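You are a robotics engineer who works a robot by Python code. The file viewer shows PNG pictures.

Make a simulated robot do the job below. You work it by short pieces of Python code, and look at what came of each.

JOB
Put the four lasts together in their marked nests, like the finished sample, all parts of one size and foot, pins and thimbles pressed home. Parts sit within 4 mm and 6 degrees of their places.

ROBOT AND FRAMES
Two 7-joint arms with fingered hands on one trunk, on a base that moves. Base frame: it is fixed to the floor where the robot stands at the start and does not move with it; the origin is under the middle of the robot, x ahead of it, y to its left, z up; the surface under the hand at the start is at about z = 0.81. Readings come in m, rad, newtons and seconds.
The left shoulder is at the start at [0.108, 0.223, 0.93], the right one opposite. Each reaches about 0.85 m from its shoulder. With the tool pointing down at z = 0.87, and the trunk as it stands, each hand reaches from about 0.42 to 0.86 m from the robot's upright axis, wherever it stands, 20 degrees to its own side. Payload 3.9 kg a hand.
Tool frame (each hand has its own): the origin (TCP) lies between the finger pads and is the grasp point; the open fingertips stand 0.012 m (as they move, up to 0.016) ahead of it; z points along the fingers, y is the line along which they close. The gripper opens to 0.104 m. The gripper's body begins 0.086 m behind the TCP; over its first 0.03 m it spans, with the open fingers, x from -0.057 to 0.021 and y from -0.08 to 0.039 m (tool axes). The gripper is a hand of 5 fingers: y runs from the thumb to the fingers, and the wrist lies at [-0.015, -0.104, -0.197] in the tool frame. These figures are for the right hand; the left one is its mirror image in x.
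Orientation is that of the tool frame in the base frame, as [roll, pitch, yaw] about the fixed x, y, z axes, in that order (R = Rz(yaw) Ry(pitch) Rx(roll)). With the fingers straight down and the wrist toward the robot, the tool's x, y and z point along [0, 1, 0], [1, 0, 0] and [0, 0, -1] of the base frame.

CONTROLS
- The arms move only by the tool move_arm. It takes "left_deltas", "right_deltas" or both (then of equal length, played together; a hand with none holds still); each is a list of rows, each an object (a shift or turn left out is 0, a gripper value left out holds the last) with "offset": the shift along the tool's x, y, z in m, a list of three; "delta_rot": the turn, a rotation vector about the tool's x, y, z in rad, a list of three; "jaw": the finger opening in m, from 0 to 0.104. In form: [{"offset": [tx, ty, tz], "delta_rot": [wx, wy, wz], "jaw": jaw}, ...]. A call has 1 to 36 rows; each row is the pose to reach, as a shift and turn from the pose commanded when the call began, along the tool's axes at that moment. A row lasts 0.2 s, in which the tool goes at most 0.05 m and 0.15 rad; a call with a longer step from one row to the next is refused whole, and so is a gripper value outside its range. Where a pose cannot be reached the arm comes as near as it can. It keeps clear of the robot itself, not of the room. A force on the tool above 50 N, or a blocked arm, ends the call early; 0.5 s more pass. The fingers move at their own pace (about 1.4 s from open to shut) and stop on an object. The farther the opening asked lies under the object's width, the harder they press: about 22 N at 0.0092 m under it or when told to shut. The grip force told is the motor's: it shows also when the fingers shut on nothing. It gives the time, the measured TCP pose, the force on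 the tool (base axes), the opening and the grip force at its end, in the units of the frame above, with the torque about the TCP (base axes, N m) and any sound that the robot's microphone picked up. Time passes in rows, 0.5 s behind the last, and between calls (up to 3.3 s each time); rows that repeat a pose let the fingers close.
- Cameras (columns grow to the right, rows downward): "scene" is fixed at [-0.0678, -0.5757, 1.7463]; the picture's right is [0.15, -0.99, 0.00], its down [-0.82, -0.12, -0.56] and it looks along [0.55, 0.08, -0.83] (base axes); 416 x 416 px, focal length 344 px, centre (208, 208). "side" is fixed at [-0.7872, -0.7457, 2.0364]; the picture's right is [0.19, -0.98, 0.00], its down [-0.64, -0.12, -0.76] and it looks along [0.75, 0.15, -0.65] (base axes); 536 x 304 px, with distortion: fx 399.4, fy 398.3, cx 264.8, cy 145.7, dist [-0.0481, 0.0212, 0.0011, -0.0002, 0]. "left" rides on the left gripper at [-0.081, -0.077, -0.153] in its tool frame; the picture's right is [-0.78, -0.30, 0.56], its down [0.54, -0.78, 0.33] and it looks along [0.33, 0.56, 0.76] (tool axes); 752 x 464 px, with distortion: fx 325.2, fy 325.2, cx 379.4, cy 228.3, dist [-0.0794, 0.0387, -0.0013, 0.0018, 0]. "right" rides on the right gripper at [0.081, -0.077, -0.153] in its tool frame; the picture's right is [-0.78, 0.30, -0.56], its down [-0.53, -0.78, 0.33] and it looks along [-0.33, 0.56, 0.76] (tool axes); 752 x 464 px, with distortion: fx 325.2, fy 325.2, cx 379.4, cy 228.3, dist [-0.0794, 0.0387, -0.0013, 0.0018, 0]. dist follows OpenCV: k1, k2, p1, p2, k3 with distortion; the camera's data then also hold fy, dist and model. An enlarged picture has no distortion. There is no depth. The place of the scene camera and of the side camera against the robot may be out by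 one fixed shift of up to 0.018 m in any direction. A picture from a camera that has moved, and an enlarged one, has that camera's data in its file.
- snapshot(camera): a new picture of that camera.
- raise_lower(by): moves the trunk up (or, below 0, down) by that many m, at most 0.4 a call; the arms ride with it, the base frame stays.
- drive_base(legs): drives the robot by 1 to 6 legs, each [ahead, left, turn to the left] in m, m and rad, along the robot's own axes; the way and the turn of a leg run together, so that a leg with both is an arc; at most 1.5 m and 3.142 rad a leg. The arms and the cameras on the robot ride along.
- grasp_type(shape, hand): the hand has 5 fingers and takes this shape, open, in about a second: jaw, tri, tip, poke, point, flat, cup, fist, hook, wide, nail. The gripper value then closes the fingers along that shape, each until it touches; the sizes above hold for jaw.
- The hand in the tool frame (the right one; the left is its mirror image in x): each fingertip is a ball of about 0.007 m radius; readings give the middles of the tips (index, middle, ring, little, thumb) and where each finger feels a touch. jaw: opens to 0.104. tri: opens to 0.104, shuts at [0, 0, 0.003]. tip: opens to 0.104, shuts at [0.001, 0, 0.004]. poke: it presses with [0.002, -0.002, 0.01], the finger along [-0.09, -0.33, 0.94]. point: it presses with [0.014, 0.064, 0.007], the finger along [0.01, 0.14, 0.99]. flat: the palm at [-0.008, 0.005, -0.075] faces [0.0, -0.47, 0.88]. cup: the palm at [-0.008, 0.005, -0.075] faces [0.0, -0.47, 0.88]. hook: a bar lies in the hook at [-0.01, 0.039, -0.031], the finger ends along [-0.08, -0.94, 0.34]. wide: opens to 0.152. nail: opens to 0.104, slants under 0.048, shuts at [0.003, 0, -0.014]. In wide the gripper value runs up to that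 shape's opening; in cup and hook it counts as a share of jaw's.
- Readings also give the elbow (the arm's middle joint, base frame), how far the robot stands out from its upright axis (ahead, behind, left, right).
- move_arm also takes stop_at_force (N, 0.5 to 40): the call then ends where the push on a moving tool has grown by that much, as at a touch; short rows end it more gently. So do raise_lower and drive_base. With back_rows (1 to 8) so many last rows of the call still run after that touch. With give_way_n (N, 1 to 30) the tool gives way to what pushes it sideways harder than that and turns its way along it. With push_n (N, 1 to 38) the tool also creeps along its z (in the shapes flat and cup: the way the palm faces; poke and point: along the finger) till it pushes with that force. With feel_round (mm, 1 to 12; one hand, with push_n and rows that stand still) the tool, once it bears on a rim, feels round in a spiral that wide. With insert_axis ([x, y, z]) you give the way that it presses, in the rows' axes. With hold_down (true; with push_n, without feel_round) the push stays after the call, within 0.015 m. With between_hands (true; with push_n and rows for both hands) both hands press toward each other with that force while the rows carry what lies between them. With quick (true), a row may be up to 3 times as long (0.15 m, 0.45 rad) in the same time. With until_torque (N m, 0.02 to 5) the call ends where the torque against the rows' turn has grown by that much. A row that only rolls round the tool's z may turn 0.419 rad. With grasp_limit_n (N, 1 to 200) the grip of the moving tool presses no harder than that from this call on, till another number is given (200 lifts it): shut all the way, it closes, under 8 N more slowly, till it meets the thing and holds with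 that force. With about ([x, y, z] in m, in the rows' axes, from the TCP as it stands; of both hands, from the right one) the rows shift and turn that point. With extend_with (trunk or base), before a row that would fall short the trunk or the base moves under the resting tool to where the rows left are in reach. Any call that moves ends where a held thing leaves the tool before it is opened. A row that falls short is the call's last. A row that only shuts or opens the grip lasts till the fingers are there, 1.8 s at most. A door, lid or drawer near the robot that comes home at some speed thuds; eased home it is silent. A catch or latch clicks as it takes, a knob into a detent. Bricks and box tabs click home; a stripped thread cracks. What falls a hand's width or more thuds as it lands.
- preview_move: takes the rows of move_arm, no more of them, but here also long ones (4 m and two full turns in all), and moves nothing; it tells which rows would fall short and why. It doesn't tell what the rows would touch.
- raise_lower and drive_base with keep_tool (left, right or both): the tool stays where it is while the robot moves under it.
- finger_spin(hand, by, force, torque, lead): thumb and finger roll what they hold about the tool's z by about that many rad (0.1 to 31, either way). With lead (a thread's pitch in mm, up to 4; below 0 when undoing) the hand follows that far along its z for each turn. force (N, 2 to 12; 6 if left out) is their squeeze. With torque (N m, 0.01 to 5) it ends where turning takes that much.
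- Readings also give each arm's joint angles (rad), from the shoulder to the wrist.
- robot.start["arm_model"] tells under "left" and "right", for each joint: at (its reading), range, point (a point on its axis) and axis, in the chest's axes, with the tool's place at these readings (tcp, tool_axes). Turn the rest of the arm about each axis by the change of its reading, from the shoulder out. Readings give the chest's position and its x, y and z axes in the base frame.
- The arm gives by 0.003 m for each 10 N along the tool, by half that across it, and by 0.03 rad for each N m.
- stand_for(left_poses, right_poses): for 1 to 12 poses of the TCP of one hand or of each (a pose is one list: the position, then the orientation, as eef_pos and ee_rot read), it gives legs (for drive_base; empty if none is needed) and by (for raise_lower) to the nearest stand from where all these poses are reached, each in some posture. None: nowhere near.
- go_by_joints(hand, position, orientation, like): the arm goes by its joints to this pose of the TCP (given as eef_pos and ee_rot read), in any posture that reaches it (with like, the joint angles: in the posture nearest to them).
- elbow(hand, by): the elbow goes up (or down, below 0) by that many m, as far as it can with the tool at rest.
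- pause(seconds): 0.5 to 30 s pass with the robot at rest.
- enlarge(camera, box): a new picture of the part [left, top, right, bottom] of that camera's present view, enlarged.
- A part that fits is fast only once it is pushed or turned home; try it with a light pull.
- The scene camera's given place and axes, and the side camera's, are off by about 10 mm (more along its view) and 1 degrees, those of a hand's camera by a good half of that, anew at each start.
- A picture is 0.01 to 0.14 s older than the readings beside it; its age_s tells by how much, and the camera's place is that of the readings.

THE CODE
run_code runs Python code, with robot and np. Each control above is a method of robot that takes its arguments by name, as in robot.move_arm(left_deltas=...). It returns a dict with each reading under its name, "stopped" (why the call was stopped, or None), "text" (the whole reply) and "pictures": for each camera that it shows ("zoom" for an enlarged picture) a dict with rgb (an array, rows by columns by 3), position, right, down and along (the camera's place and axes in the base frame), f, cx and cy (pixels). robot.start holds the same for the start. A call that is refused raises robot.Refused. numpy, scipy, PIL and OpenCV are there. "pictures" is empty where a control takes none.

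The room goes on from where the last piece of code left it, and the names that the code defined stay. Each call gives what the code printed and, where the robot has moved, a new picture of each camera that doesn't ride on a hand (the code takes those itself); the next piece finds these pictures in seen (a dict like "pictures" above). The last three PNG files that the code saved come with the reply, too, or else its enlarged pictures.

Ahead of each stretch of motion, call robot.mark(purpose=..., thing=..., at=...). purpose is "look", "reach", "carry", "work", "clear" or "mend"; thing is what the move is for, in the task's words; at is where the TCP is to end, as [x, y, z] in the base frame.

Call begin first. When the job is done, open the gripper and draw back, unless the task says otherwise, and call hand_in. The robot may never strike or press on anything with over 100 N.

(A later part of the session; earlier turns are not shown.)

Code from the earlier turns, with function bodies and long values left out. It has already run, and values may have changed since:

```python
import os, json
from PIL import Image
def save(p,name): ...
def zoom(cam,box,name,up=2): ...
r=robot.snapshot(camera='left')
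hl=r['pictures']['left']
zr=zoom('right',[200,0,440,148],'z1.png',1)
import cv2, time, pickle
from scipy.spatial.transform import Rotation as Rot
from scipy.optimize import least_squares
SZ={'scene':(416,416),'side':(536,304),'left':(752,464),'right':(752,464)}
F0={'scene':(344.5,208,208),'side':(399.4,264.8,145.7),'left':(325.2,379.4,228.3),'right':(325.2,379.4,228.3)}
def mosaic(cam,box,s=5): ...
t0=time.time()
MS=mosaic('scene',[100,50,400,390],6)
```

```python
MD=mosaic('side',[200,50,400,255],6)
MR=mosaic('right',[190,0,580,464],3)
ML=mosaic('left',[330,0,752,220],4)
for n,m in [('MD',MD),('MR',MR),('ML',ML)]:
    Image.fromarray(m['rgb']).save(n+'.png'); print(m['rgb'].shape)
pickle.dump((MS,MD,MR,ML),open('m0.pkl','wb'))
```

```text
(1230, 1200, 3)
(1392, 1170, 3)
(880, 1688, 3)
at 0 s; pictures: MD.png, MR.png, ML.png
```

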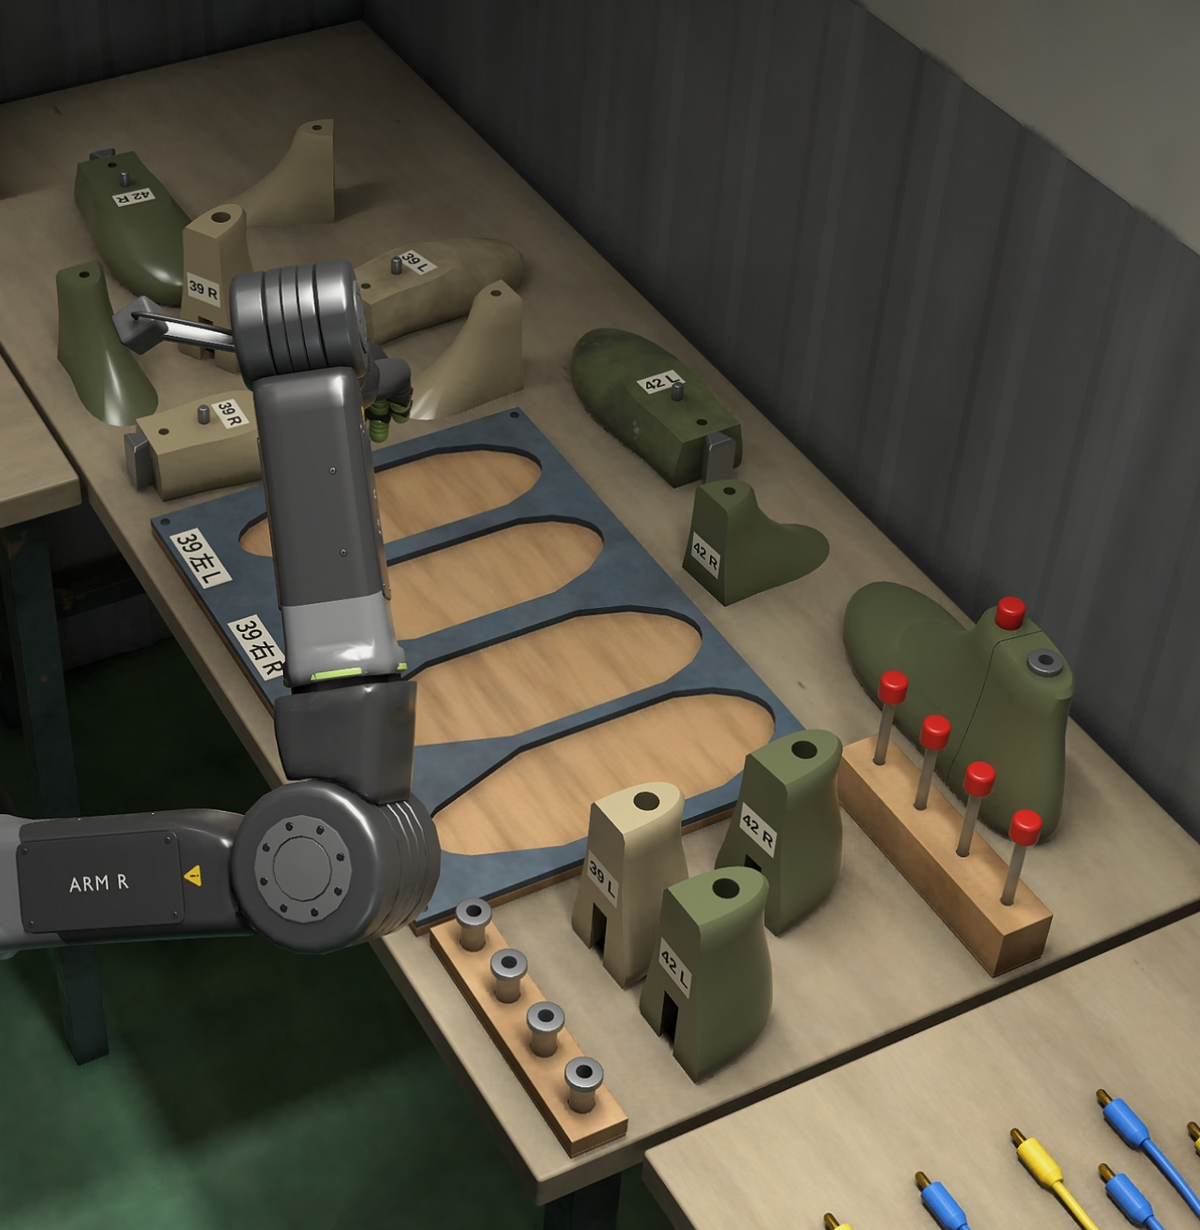

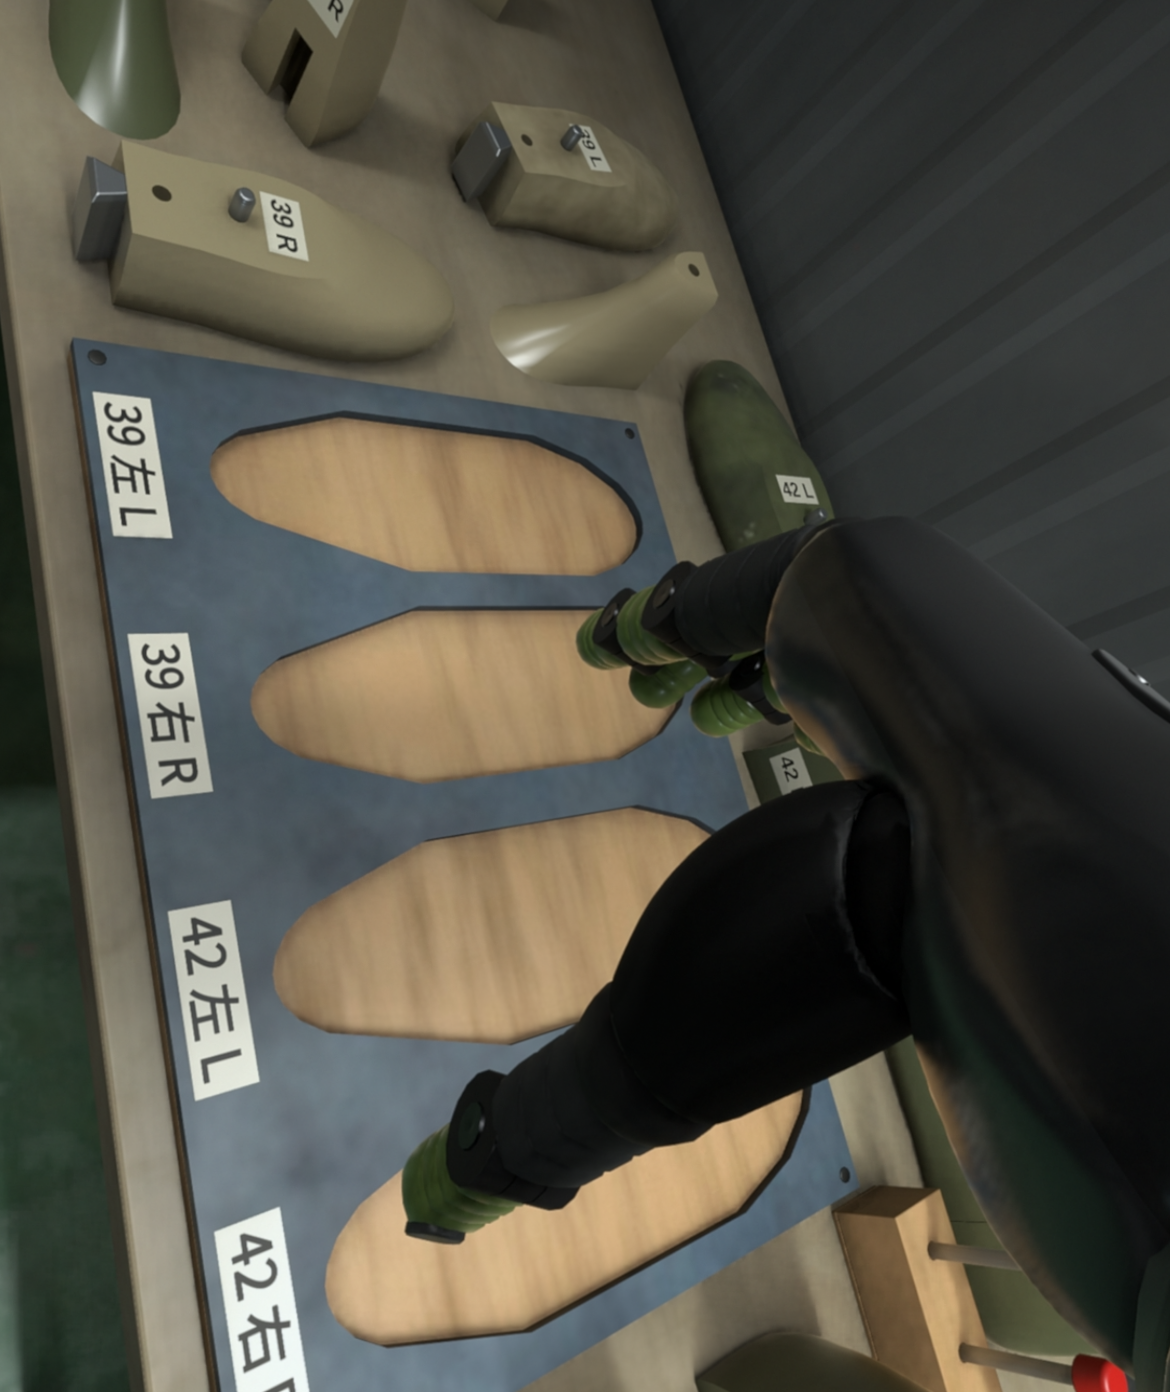

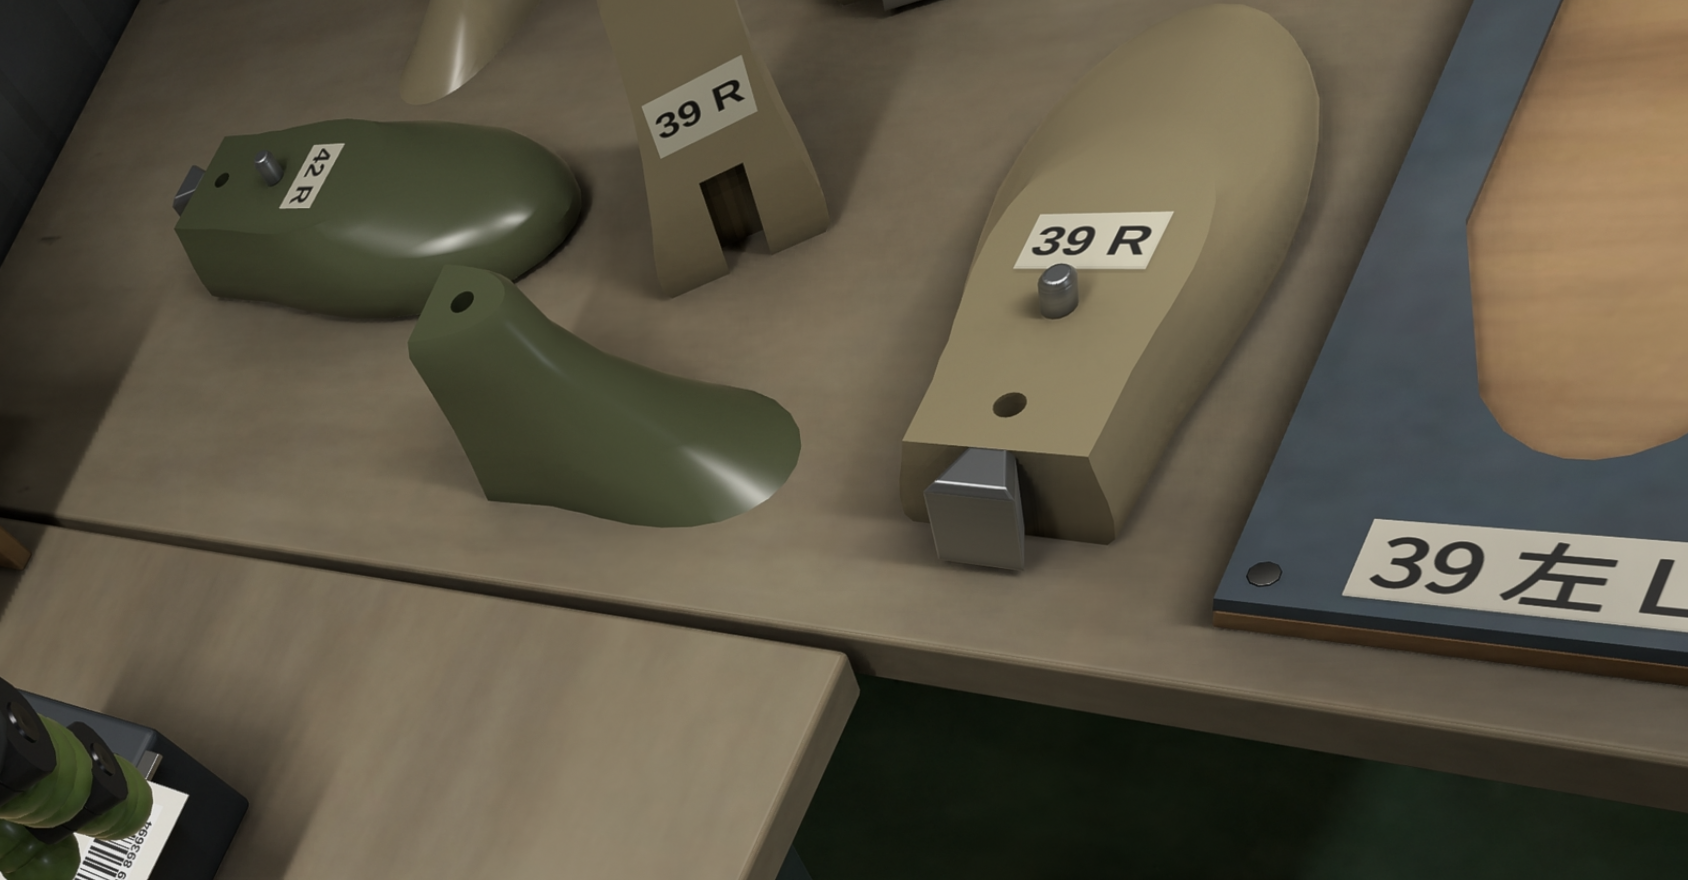

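View /workdir/runs/start0/MS.png

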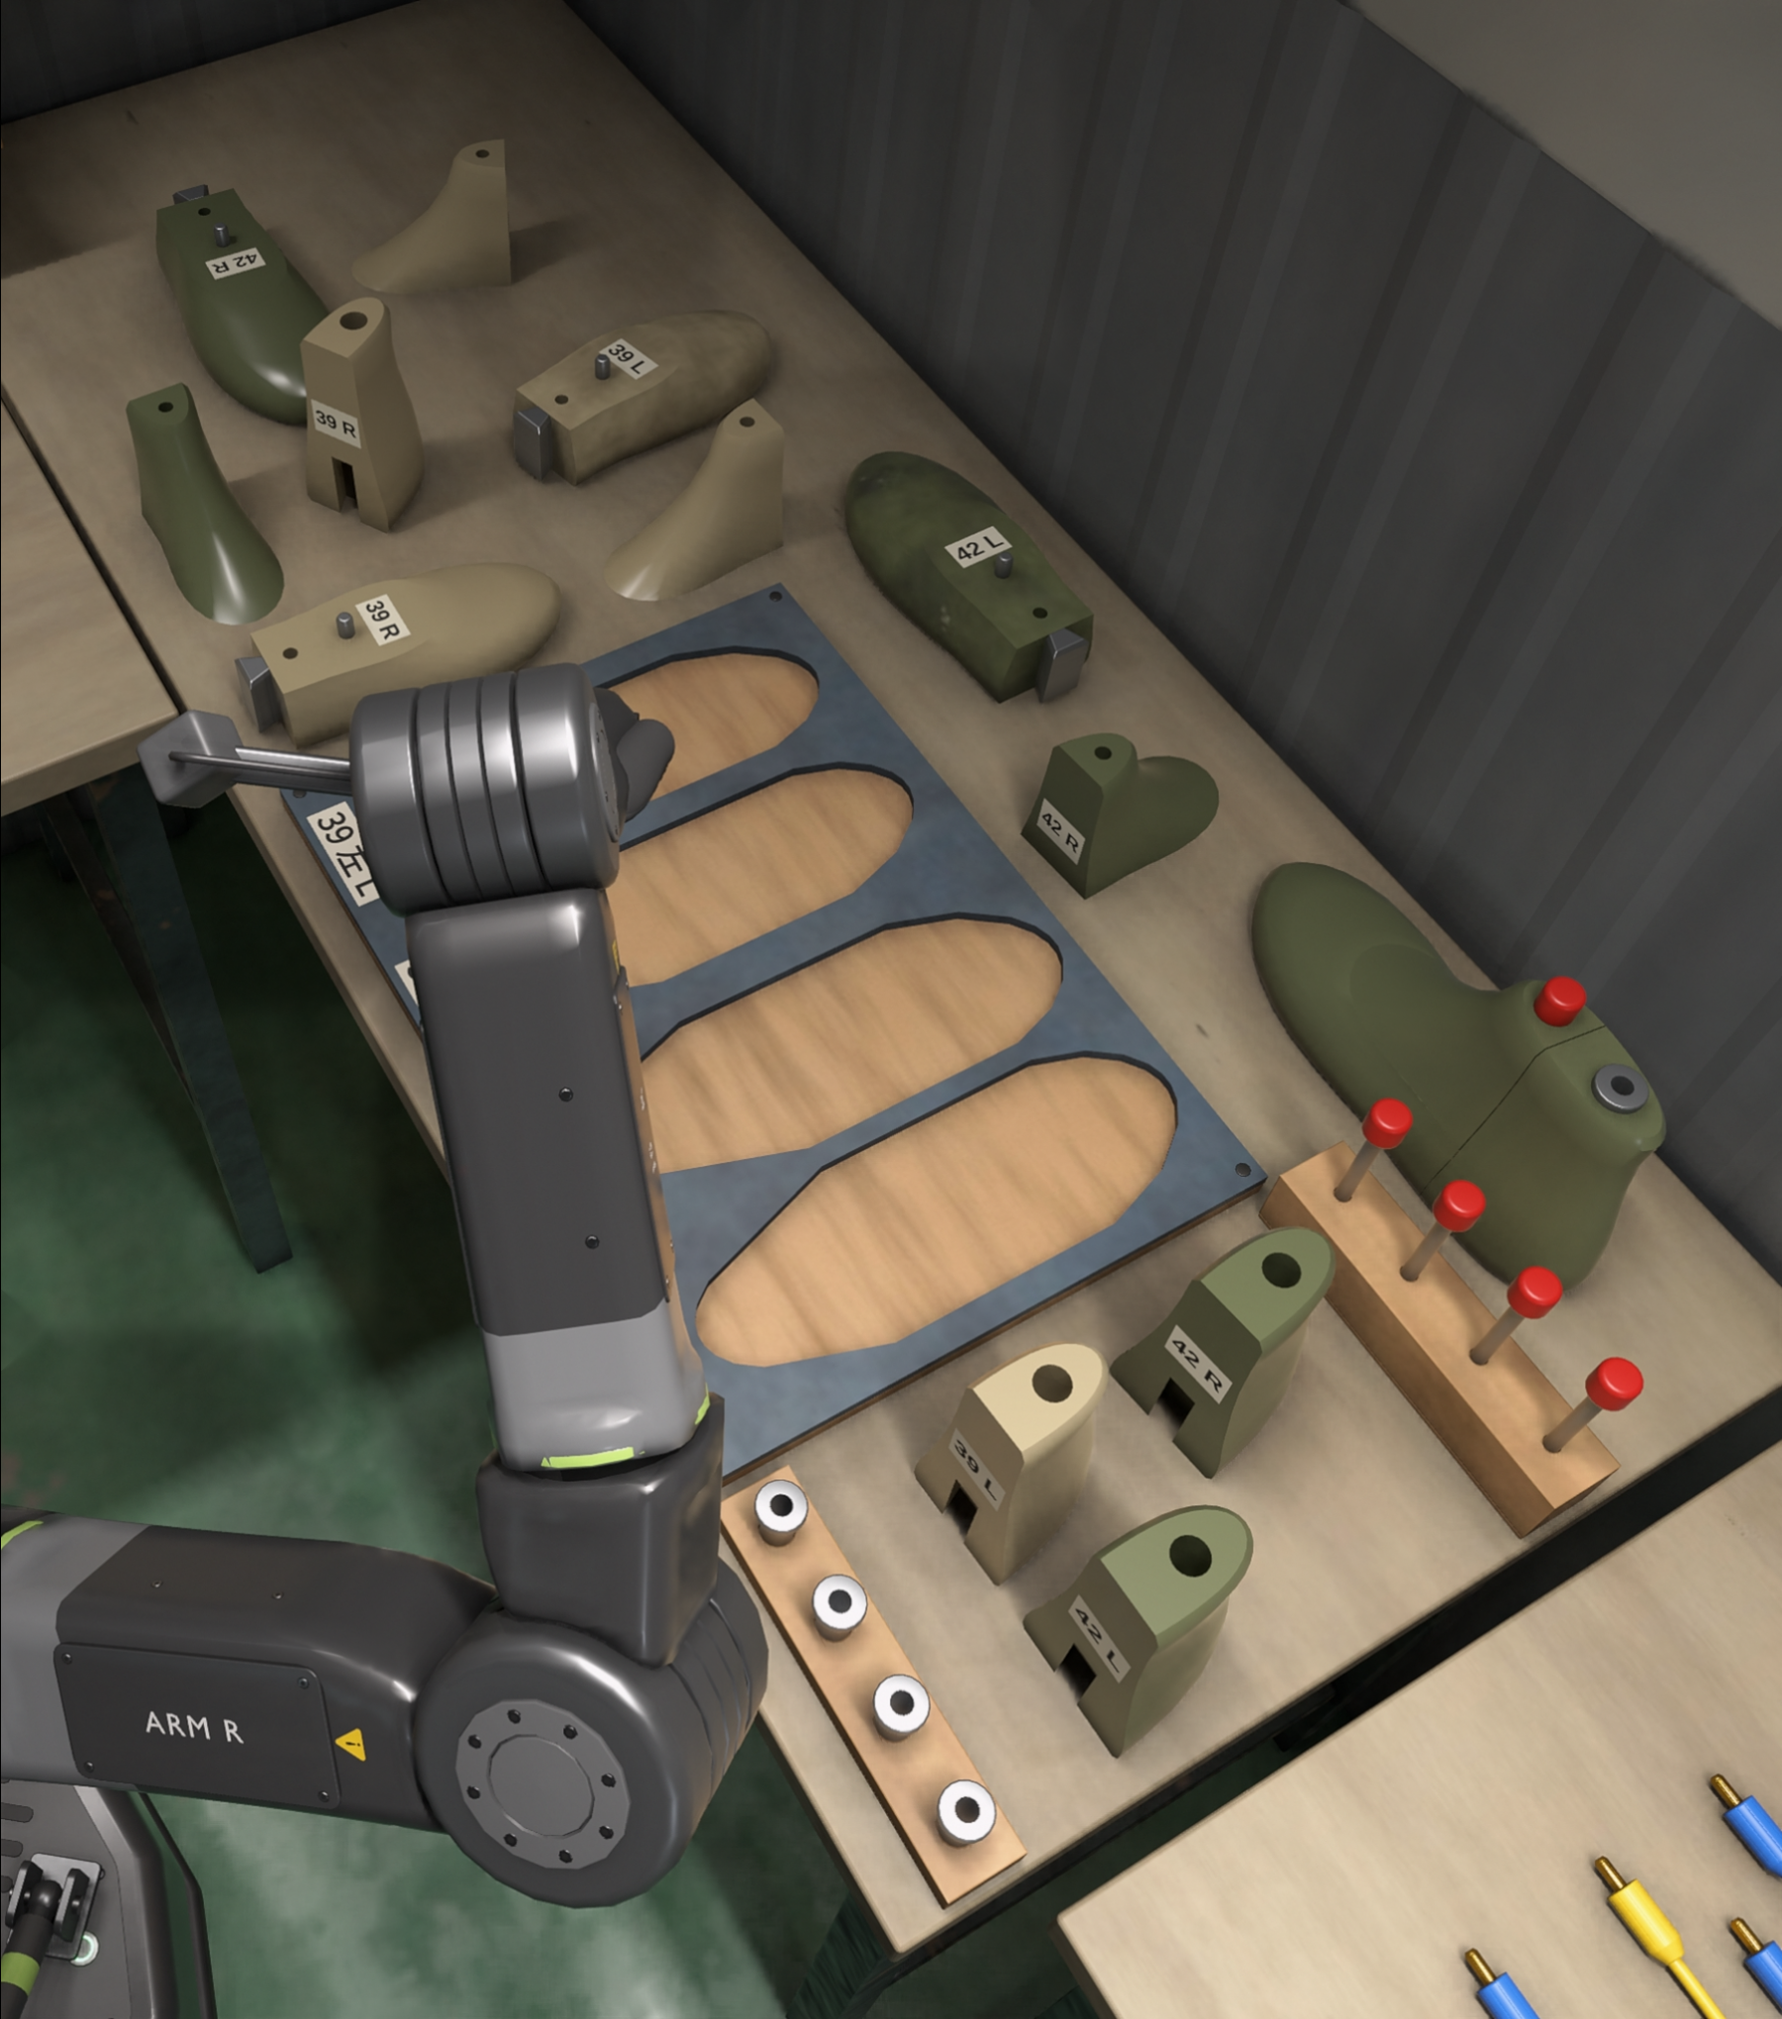

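```python
def refine(m,uv,rad=14,dark=True):
    g=m['rgb'].astype(np.float32).mean(2)
    u,v=int(round(uv[0])),int(round(uv[1]))
    R=int(rad)
    y0,x0=max(0,v-R),max(0,u-R)
    p=g[y0:v+R+1,x0:u+R+1]
    border=np.concatenate([p[0],p[-1],p[:,0],p[:,-1]])
    bg=np.median(border); c=p[v-y0-2:v-y0+3,u-x0-2:u-x0+3].mean()
    th=bg-0.4*(bg-c)
    mk=(p<th).astype(np.uint8) if c<bg else (p>th).astype(np.uint8)
    n,lab=cv2.connectedComponents(mk)
    k=lab[v-y0,u-x0]
    if k==0: return np.array(uv,float)+0.5,None
    cs,_=cv2.findContours((lab==k).astype(np.uint8),cv2.RETR_EXTERNAL,cv2.CHAIN_APPROX_NONE)
    mm=np.zeros_like(mk); cv2.fillPoly(mm,[cv2.convexHull(cs[0])],1)
    ys,xs=np.nonzero(mm)
    return np.array([xs.mean()+x0+0.5,ys.mean()+y0+0.5]),(xs.max()-xs.min()+1,ys.max()-ys.min()+1)
raw={
'F42R':dict(S=(206,214,11),D=(112,165,8),L=(222,180,13)),
'F39R':dict(S=(293,660,12),D=(164,432,9),R=(161,193,15),L=(1009,404,24)),
'F39L':dict(S=(567,404,12),D=(366,286,7),R=(526,139,10)),
'F42L':dict(S=(1050,619,12),D=(702,422,9)),
'W42L':dict(S=(167,411,12),D=(84,274,8),L=(462,301,17)),
'WA':dict(S=(487,155,10),D=(317,128,7)),
'WB':dict(S=(754,426,12),D=(496,293,8),R=(694,270,9)),
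'W42R':dict(S=(1114,761,13),D=(729,491,9)),
'H39R':dict(S=(357,324,18),D=(220,217,12)),
'H39L':dict(S=(1063,1397,26),D=(646,801,16)),
'H42R':dict(S=(1294,1283,26),D=(804,750,16)),
'H42L':dict(S=(1202,1572,27),D=(726,888,17)),
'sc1':dict(D=(165,522,7),R=(97,357,14),L=(1264,574,23)),
'sc2':dict(S=(783,602,9),D=(514,414,6),R=(630,433,8)),
'sc3':dict(S=(1255,1182,11),R=(844,1175,11)),
'T1':dict(S=(789,1521,16),D=(474,911,10)),'T2':dict(S=(848,1617,16),D=(509,962,10)),'T3':dict(S=(911,1720,16),D=(546,1016,10)),'T4':dict(S=(977,1828,17),D=(584,1072,11)),
'TS':dict(S=(1638,1098,15),D=(1046,660,9)),
}
MM=dict(S=MS,D=MD,R=MR,L=ML)
obs={}
for n,d in raw.items():
    obs[n]={}
    for c,(u,v,rad) in d.items():
        p,sz=refine(MM[c],(u,v),rad)
        if np.hypot(p[0]-u-.5,p[1]-v-.5)>2: print('far',n,c,p,(u,v),sz); p=np.array([u+.5,v+.5])
        obs[n][c]=p
man={
'F39R_cl':dict(S=(253,640),D=(136,420),R=(123,141),L=(903,440)),
'F39R_cr':dict(S=(285,697),D=(160,455),R=(130,231),L=(1088,457)),
'F39R_br':dict(S=(300,756),D=(163,499),R=(113,303),L=(1113,544)),
'F39L_cl':dict(S=(522,394),R=(493,102)),
'H39R_br':dict(S=(391,538),R=(309,147),L=(829,229)),
'F42R_cr':dict(S=(158,212),D=(77,163),L=(177,229)),
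'pc1':dict(D=(151,520),R=(73,338),L=(1215,598)),
'pc2':dict(S=(789,590),D=(518,407),R=(637,424)),
'pc3':dict(S=(1279,1191),R=(858,1183)),
'pb1':dict(S=(1357,1153),R=(937,1189)),
'pb2':dict(S=(1294,1189),D=(842,749),R=(894,1217)),
}
for n,d in man.items(): obs[n]={c:np.array(p,float)+0.5 for c,p in d.items()}
def camR(m):
    R=np.array([m['right'],m['down'],m['along']]).T
    U,_,Vt=np.linalg.svd(R); return U@Vt
def corr(m,d):
    R=camR(m); return np.array(m['position'])+R@d[:3], R@Rot.from_rotvec(d[3:]).as_matrix()
def projPR(P,R,m,X):
    q=(np.asarray(X)-P)@R
    return np.stack([m['f']*q[...,0]/q[...,2]+m['cx'],m['f']*q[...,1]/q[...,2]+m['cy']],-1)
def rayPR(R,m,uv):
    d=R@np.array([(uv[0]-m['cx'])/m['f'],(uv[1]-m['cy'])/m['f'],1]); return d/np.linalg.norm(d)
def tri(rays):
    A=np.zeros((3,3));b=np.zeros(3)
    for P,d in rays:
        M=np.eye(3)-np.outer(d,d);A+=M;b+=M@P
    return np.linalg.solve(A,b)
names=list(obs); cams=list(MM)
X0=np.array([tri([(MM[c]['position'],rayPR(camR(MM[c]),MM[c],p)) for c,p in obs[n].items()]) for n in names])
sig={'S':(0.012,0.012),'D':(0.012,0.012),'R':(0.004,0.007),'L':(0.004,0.007)}
def res(x):
    D=x[:24].reshape(4,6);X=x[24:].reshape(-1,3);r=[]
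    PR={c:corr(MM[c],D[i]) for i,c in enumerate(cams)}
    for i,c in enumerate(cams): r+=list(D[i,:3]/sig[c][0])+list(D[i,3:]/sig[c][1])
    for j,n in enumerate(names):
        for c,p in obs[n].items(): r+=list((projPR(*PR[c],MM[c],X[j])-p)/(1.2 if n in man else 0.5))
    # level constraints
    I=names.index
    for a,b in [('sc1','sc2'),('sc2','sc3'),('T1','T4'),('H42R','H42L'),('H39R','H39L'),('F39R','F39L'),('F42R','F42L'),('WA','WB'),('W42L','W42R')]:
        r.append((X[I(a),2]-X[I(b),2])/0.0004)
    return np.array(r)
s=least_squares(res,np.r_[np.zeros(24),X0.ravel()],loss='soft_l1')
D0=s.x[:24].reshape(4,6);X=s.x[24:].reshape(-1,3);print(D0, s.cost)
PR={c:corr(MM[c],D0[i]) for i,c in enumerate(cams)}
for j,n in enumerate(names): print(n,X[j],{c:np.round(projPR(*PR[c],MM[c],X[j])-p,1).tolist() for c,p in obs[n].items()})
```

```text
[[-0.0013  0.0125  0.0107  0.0027  0.0055  0.0034]
 [ 0.0015  0.0023 -0.0043 -0.0092 -0.0062  0.0007]
 [ 0.0051 -0.0045 -0.0051  0.0013  0.0024  0.0009]
 [ 0.0031  0.0021  0.0034  0.0016  0.0013 -0.0027]] 21.71415322269921
F42R [ 1.0875 -0.1016  0.8399] {'S': [-0.1, -0.2], 'D': [0.1, -0.0], 'L': [0.1, 0.1]}
F39R [ 0.6966 -0.259   0.8399] {'S': [0.0, -0.1], 'D': [0.1, 0.2], 'R': [0.0, -0.1], 'L': [0.0, 0.1]}
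F39L [ 0.9343 -0.3786  0.8399] {'S': [-0.1, 0.0], 'D': [-0.0, -0.1], 'R': [0.1, 0.0]}
F42L [ 0.7926 -0.6892  0.8398] {'S': [0.0, 0.0], 'D': [-0.0, -0.1]}
W42L [ 0.8441 -0.1511  0.8826] {'S': [0.1, -0.3], 'D': [-0.2, -0.0], 'L': [0.1, 0.1]}
WA [ 1.1202 -0.2941  0.8828] {'S': [0.1, 0.0], 'D': [-0.1, -0.0]}
WB [ 0.8826 -0.5025  0.8828] {'S': [-0.1, 0.1], 'D': [0.2, 0.1], 'R': [0.0, -0.1]}
W42R [ 0.6539 -0.7207  0.8826] {'S': [-0.0, 0.0], 'D': [0.0, -0.0]}
H39R [ 0.8833 -0.2643  0.9293] {'S': [0.0, -0.0], 'D': [-0.1, 0.0]}
H39L [ 0.2725 -0.6982  0.9293] {'S': [-0.1, 0.0], 'D': [0.2, -0.1]}
H42R [ 0.3381 -0.7934  0.9291] {'S': [0.0, 0.1], 'D': [-0.0, -0.2]}
H42L [ 0.2086 -0.7544  0.9292] {'S': [-0.0, -0.1], 'D': [0.0, 0.2]}
sc1 [ 0.6184 -0.2797  0.8111] {'D': [0.2, -0.1], 'R': [0.1, -0.1], 'L': [0.0, 0.2]}
sc2 [ 0.8108 -0.5318  0.8111] {'S': [0.1, 0.0], 'D': [-0.1, 0.1], 'R': [0.0, -0.0]}
sc3 [ 0.4519 -0.8081  0.8111] {'S': [-0.0, 0.1], 'R': [0.1, -0.0]}
T1 [ 0.235  -0.595   0.8438] {'S': [0.0, -0.0], 'D': [-0.0, -0.0]}
T2 [ 0.197  -0.6243  0.8435] {'S': [-0.0, 0.0], 'D': [0.1, -0.0]}
T3 [ 0.1586 -0.6538  0.844 ] {'S': [0.1, -0.0], 'D': [-0.1, 0.0]}
T4 [ 0.1207 -0.6832  0.8438] {'S': [0.0, -0.0], 'D': [-0.0, 0.0]}
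TS [ 0.4503 -0.947   0.9332] {'S': [0.0, -0.0], 'D': [-0.0, 0.0]}
F39R_cl [ 0.7089 -0.2324  0.8389] {'S': [0.6, 0.1], 'D': [0.2, -0.4], 'R': [-0.7, 0.0], 'L': [-0.0, -0.1]}
F39R_cr [ 0.6652 -0.262   0.8406] {'S': [-0.3, 3.5], 'D': [-3.4, -0.6], 'R': [0.9, 0.2], 'L': [-0.2, -0.3]}
F39R_br [ 0.6607 -0.2653  0.7967] {'S': [-0.8, 0.7], 'D': [-0.2, 1.4], 'R': [-0.4, 0.3], 'L': [-0.2, -2.6]}
F39L_cl [ 0.9354 -0.3497  0.8429] {'S': [-0.1, -0.1], 'R': [0.0, 0.1]}
H39R_br [ 0.8449 -0.2799  0.795 ] {'S': [0.4, -0.1], 'R': [-2.1, 0.4], 'L': [-0.2, -0.6]}
F42R_cr [ 1.0817 -0.0694  0.8406] {'S': [0.0, 1.3], 'D': [0.5, 0.7], 'L': [-1.4, -0.5]}
pc1 [ 0.6202 -0.2675  0.8101] {'D': [-0.1, -0.7], 'R': [0.1, 0.3], 'L': [-0.0, 0.1]}
pc2 [ 0.8205 -0.534   0.8123] {'S': [-0.5, -0.5], 'D': [0.4, -0.1], 'R': [-0.1, 0.6]}
pc3 [ 0.4511 -0.8206  0.8087] {'S': [0.4, -2.6], 'R': [-1.4, 1.2]}
pb1 [ 0.4608 -0.8515  0.8359] {'S': [-0.1, 0.3], 'R': [0.3, -0.3]}
pb2 [ 0.4368 -0.8208  0.8357] {'S': [0.8, -0.4], 'D': [-4.0, 1.2], 'R': [0.2, -0.1]}
at 0 s; pictures: none, as the robot has not moved
```

```python
PT={n:X[j] for j,n in enumerate(names)}
a1=np.arctan2(*(PT['sc2']-PT['sc1'])[[1,0]]); a2=np.arctan2(*(PT['sc2']-PT['sc3'])[[1,0]])-np.pi/2
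print(np.degrees([a1,a2]), np.linalg.norm(PT['sc2']-PT['sc1']),np.linalg.norm(PT['sc2']-PT['sc3']))
TH=(a1+a2)/2
RT=Rot.from_euler('z',TH).as_matrix()   # table frame (u ahead, v left) -> base
def B(p): return np.asarray(p,float)@RT.T
def T(p): return np.asarray(p,float)@RT
DC={c:D0[i] for i,c in enumerate(cams)}
DC={'scene':DC['S'],'side':DC['D'],'right':DC['R'],'left':DC['L']}
def PRm(m): return corr(m,DC[m['cam']])
def proj(m,Xb): return projPR(*PRm(m),m,Xb)
def ray(m,uv):
    P,R=PRm(m); return P,rayPR(R,m,uv)
def onz(m,uv,z):
    P,d=ray(m,uv); return P+d*(z-P[2])/d[2]
def ortho(m,z,ur,vr,res=0.001,grid=0.05):
    us=np.arange(ur[1],ur[0],-res); vs=np.arange(vr[1],vr[0],-res)
    U,V=np.meshgrid(us,vs,indexing='ij')
    p=proj(m,B(np.stack([U,V,np.full_like(U,z)],-1)))-0.5
    im=cv2.remap(m['rgb'],p[...,0].astype(np.float32),p[...,1].astype(np.float32),cv2.INTER_LINEAR)
    if grid:
        for u in np.arange(np.ceil(ur[0]/grid)*grid,ur[1],grid):
            y=int(round((ur[1]-u)/res)); cv2.putText(im,'%.2f'%u,(2,y+4),0,0.4,(255,255,0),1)
            for v in np.arange(np.ceil(vr[0]/grid)*grid,vr[1],grid):
                x=int(round((vr[1]-v)/res)); cv2.drawMarker(im,(x,y),(255,255,0),cv2.MARKER_CROSS,5,1)
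        for v in np.arange(np.ceil(vr[0]/grid)*grid,vr[1],grid):
            x=int(round((vr[1]-v)/res)); cv2.putText(im,'%.2f'%v,(x-15,12),0,0.4,(255,255,0),1)
    return im
for n in names: print(n,T(PT[n]))
sc=robot.start['pictures']['scene']; sc['cam']='scene'; sd=robot.start['pictures']['side']; sd['cam']='side'
Image.fromarray(ortho(MS,0.795,(0.5,1.15),(-0.42,0.98),0.001)).save('o1.png')
Image.fromarray(ortho(MR,0.8105,(0.58,0.94),(-0.16,0.35),0.0005)).save('o2.png')
Image.fromarray(ortho(sc,0.80,(-0.5,1.2),(-0.8,1.1),0.0025,0.1)).save('o3.png')
```

```text
[-52.6575 -52.4117] 0.3171642506374402 0.45292984396641545
F42R [0.7421 0.8014 0.8399]
F39R [0.6293 0.3954 0.8399]
F39L [0.8688 0.5113 0.8399]
F42L [1.0292 0.2099 0.8398]
W42L [0.6334 0.5781 0.8826]
WA [0.9148 0.7103 0.8828]
WB [0.9357 0.3949 0.8828]
W42R [0.9698 0.0806 0.8826]
H39R [0.747  0.5403 0.9293]
H39L [ 0.72   -0.2084  0.9293]
H42R [ 0.8354 -0.2143  0.9291]
H42L [ 0.7257 -0.2933  0.9292]
sc1 [0.5982 0.3207 0.8111]
sc2 [0.9153 0.3201 0.8111]
sc3 [ 0.9163 -0.1329  0.8111]
T1 [ 0.6152 -0.1754  0.8438]
T2 [ 0.6154 -0.2234  0.8435]
T3 [ 0.6154 -0.2718  0.844 ]
T4 [ 0.6157 -0.3198  0.8438]
TS [ 1.0256 -0.2186  0.9332]
F39R_cl [0.6157 0.4213 0.8389]
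F39R_cr [0.6126 0.3686 0.8406]
F39R_br [0.6125 0.363  0.7967]
F39L_cl [0.8465 0.5297 0.8429]
H39R_br [0.7361 0.5004 0.795 ]
F42R_cr [0.7131 0.8163 0.8406]
pc1 [0.5895 0.3295 0.8101]
pc2 [0.9229 0.3264 0.8123]
pc3 [ 0.9257 -0.1411  0.8087]
pb1 [ 0.9561 -0.1522  0.8359]
pb2 [ 0.9172 -0.1526  0.8357]
at 0 s; pictures: o1.png, o2.png, o3.png
```

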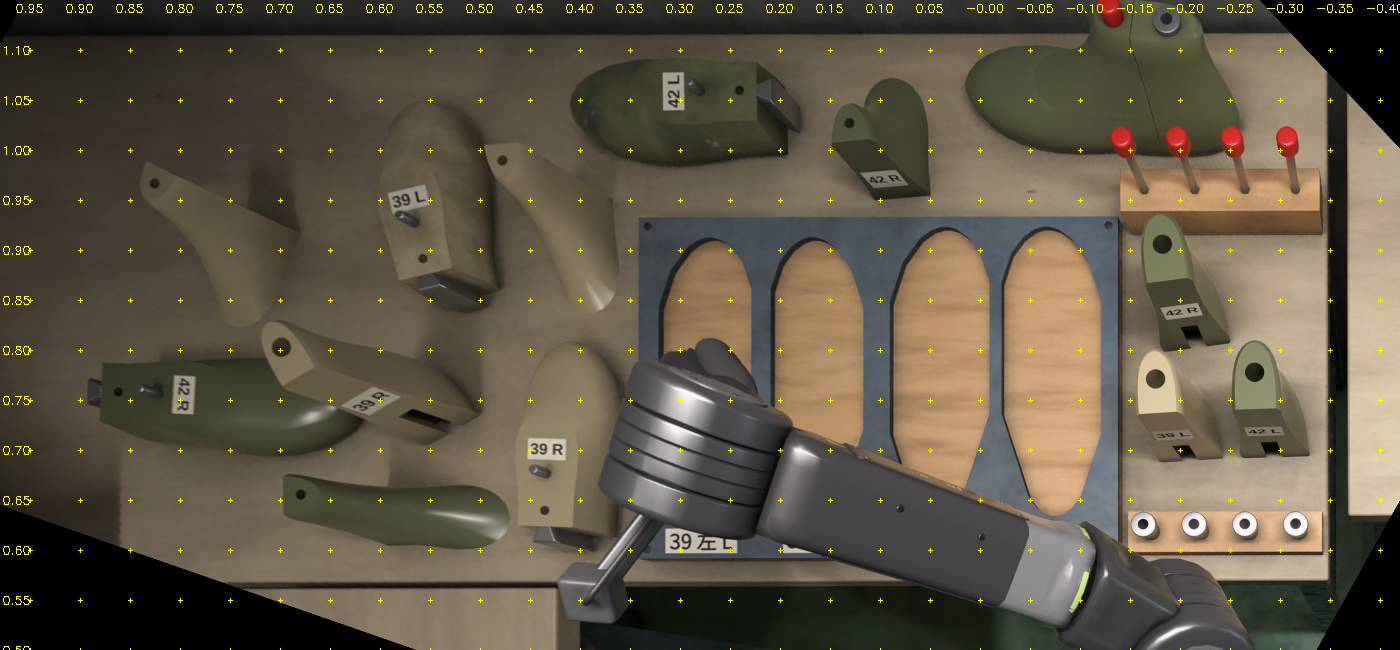

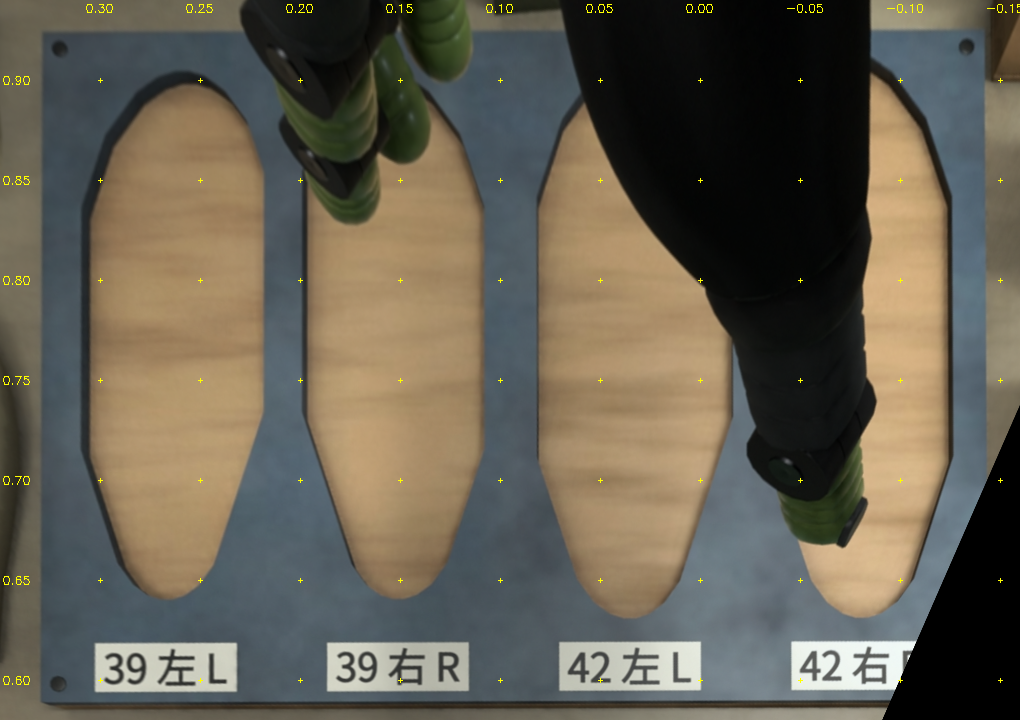

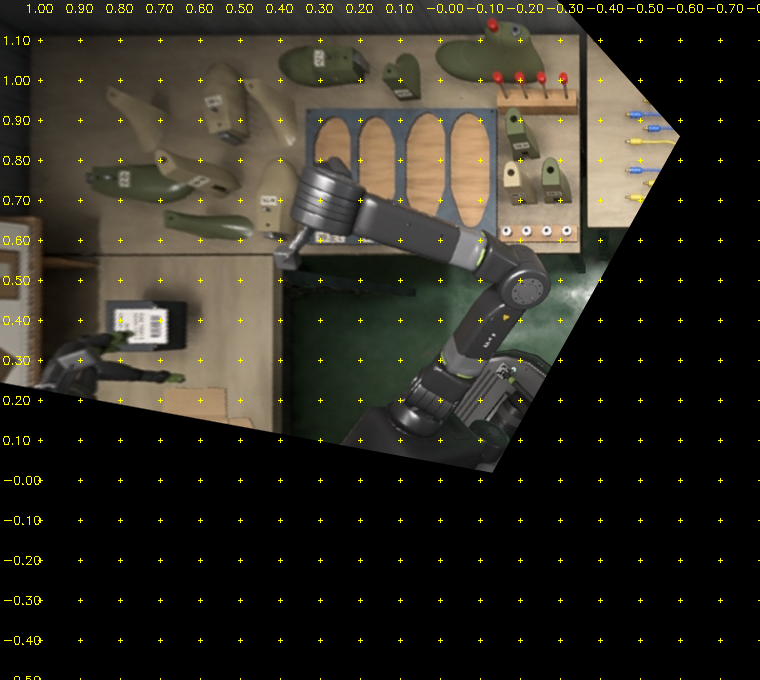

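```python
MD2=mosaic('side',[0,30,360,304],3)
im=(255*(MD2['rgb']/255.0)**0.6).astype(np.uint8)
Image.fromarray(im).save('o1.png')
o=ortho(MD2,0.0,(-0.2,1.2),(-0.6,1.1),0.002,0.1); o=(255*(o/255.0)**0.6).astype(np.uint8)
Image.fromarray(o).save('o2.png')
```

```text
at 0 s; pictures: o1.png, o2.png
```

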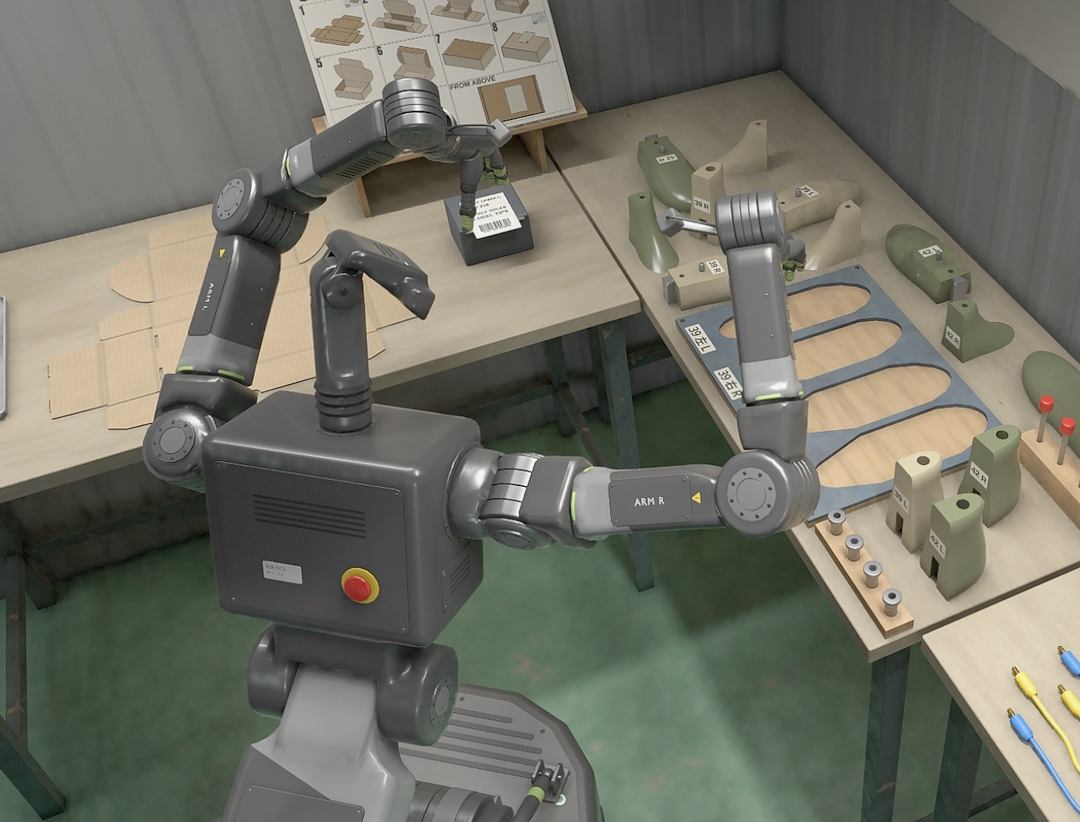

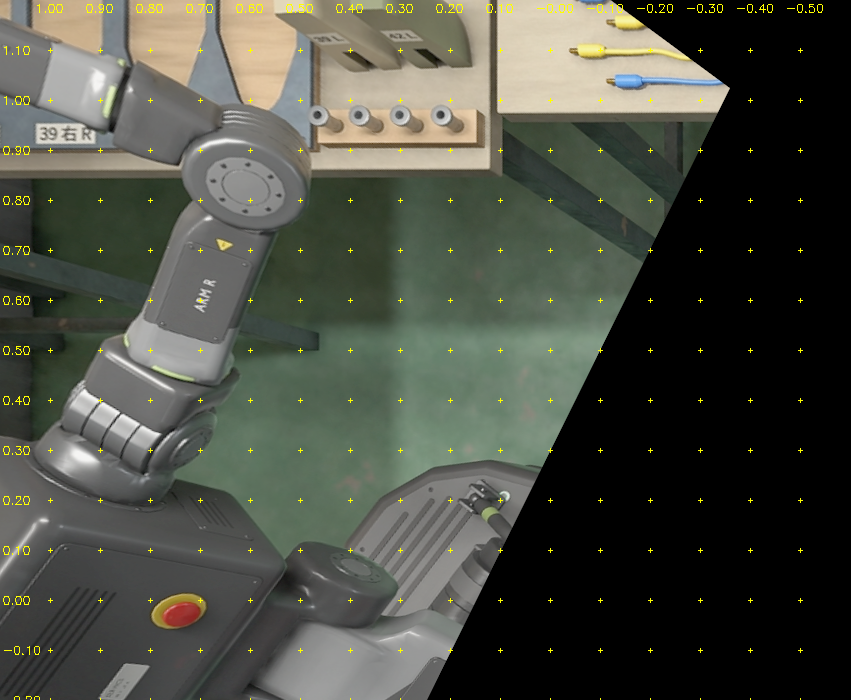

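```python
def planeview(m,O,ex,ey,xr,yr,res=0.0002,grid=0.01,gam=0.7):
    # image right = ex, image up = ey ; O,ex,ey in base frame
    xs=np.arange(xr[0],xr[1],res)+res/2; ys=np.arange(yr[1],yr[0],-res)-res/2
    Xg,Yg=np.meshgrid(xs,ys)
    p=proj(m,np.asarray(O)+Xg[...,None]*np.asarray(ex)+Yg[...,None]*np.asarray(ey))-0.5
    im=cv2.remap(m['rgb'],p[...,0].astype(np.float32),p[...,1].astype(np.float32),cv2.INTER_CUBIC)
    im=(255*(im/255.0)**gam).astype(np.uint8)
    if grid:
        for x in np.arange(np.ceil(xr[0]/grid)*grid,xr[1],grid):
            px=int((x-xr[0])/res); cv2.putText(im,'%d'%round(x*1000),(px-8,10),0,0.33,(255,255,0),1)
            for y in np.arange(np.ceil(yr[0]/grid)*grid,yr[1],grid):
                py=int((yr[1]-y)/res); cv2.drawMarker(im,(px,py),(255,0,0) if abs(x)<1e-6 or abs(y)<1e-6 else (255,255,0),cv2.MARKER_CROSS,3,1)
        for y in np.arange(np.ceil(yr[0]/grid)*grid,yr[1],grid):
            py=int((yr[1]-y)/res); cv2.putText(im,'%d'%round(y*1000),(0,py+3),0,0.33,(255,255,0),1)
    return im
def dirv(deg): 
    a=np.radians(deg); return B([np.cos(a),np.sin(a),0])
def yawof(a,b):
    d=T(b-a); return np.degrees(np.arctan2(d[1],d[0]))
ZF=0.8399
print('F39R',yawof(onz(ML,(903.5,440.5),ZF),onz(ML,(1088.5,457.5),ZF))+90)
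print('F39L',yawof(onz(MS,(522.5,394.5),ZF),onz(MS,(578.5,434.5),ZF))+90)
print('F42R',yawof(onz(MS,(236.5,191.5),ZF),onz(MS,(158.5,212.5),ZF))+90)
print('F42L',yawof(onz(MS,(1026.5,655.5),ZF),onz(MS,(1103.5,622.5),ZF))+90)
PHI=dict(F39R=0,F39L=-10,F42R=-98,F42L=90)
PHI['F39R']=yawof(onz(ML,(903.5,440.5),ZF),onz(ML,(1088.5,457.5),ZF))+90
PHI['F39L']=yawof(onz(MS,(522.5,394.5),ZF),onz(MS,(578.5,434.5),ZF))+90
PHI['F42R']=yawof(onz(MS,(236.5,191.5),ZF),onz(MS,(158.5,212.5),ZF))+90
PHI['F42L']=yawof(onz(MS,(1026.5,655.5),ZF),onz(MS,(1103.5,622.5),ZF))+90
ims=[]
for n,m in [('F39R',ML),('F39L',MS),('F42R',ML),('F42L',MS)]:
    ims.append(planeview(m,PT[n],dirv(PHI[n]),dirv(PHI[n]+90),(-0.045,0.10),(-0.045,0.045)))
Image.fromarray(np.vstack([np.hstack(ims[:2]),np.hstack(ims[2:])])).save('o1.png')
```

```text
F39R -2.2687731705542262
F39L 15.35337674882193
F42R 265.54908998146726
F42L 89.38010647856903
at 0 s; pictures: o1.png
```

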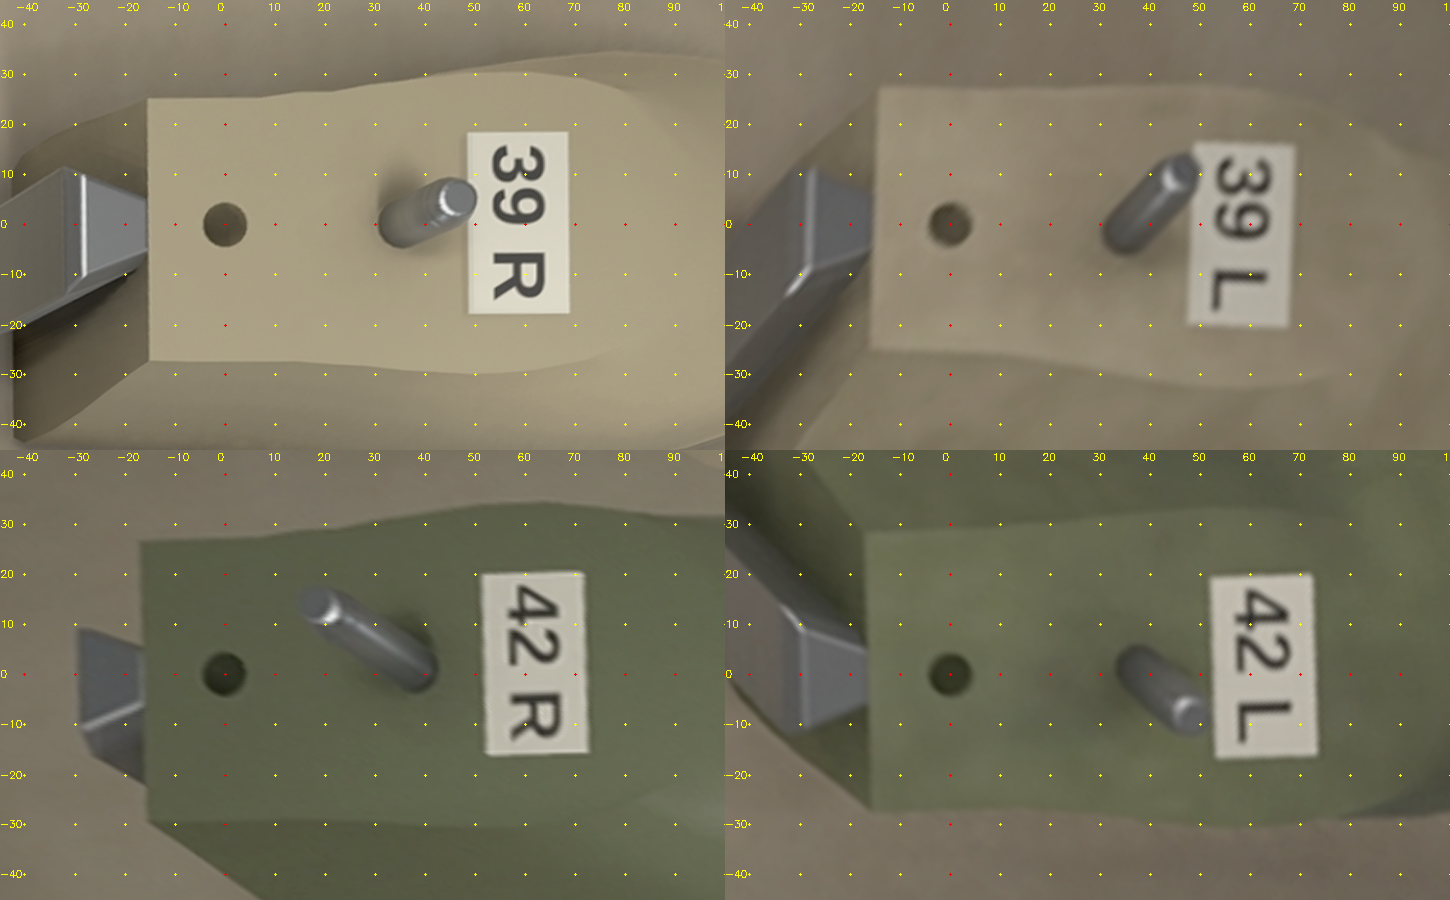

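```python
ZH=0.9292; ZW=0.8827; ZT=0.795
ed={'H39R':((306,346),(353,363)),'H39L':((981,1402),(1032,1466)),'H42R':((1213,1295),(1274,1355)),'H42L':((1111,1574),(1169,1653))}
ims=[];ims2=[]
for n,(a,b) in ed.items():
    A=onz(MS,np.array(a)+.5,ZH);Bq=onz(MS,np.array(b)+.5,ZH)
    PHI[n]=yawof(A,Bq)-90
    d=(A-PT[n])@dirv(PHI[n]); print(n,PHI[n],d,np.linalg.norm(A-Bq))
    ims.append(planeview(MS,PT[n],dirv(PHI[n]),dirv(PHI[n]+90),(-0.035,0.045),(-0.03,0.03),0.00022))
    O=PT[n]+d*dirv(PHI[n]); O[2]=ZT
    ims2.append(planeview(ML if n=='H39R' else MD,O,dirv(PHI[n]+90),[0,0,1],(-0.04,0.04),(-0.005,0.14),0.00022))
Image.fromarray(np.vstack([np.hstack(ims),np.hstack(ims2)])).save('o1.png')
ims=[]
for n,ph in [('W42L',-90),('WA',160),('WB',180),('W42R',0)]:
    ims.append(planeview(MS,PT[n],dirv(ph),dirv(ph+90),(-0.03,0.03),(-0.03,0.03),0.0002))
Image.fromarray(np.hstack(ims)).save('o2.png')
```

```text
H39R -146.47500990986177 0.030467443558105156 0.032244248854543245
H39L -175.44447050459087 0.02891757156926273 0.03242218367598746
H42R -171.06417507010298 0.03101602815654644 0.034215003775264416
H42L -177.91887944706818 0.03092432557991367 0.0352644962469562
at 0 s; pictures: o1.png, o2.png
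```

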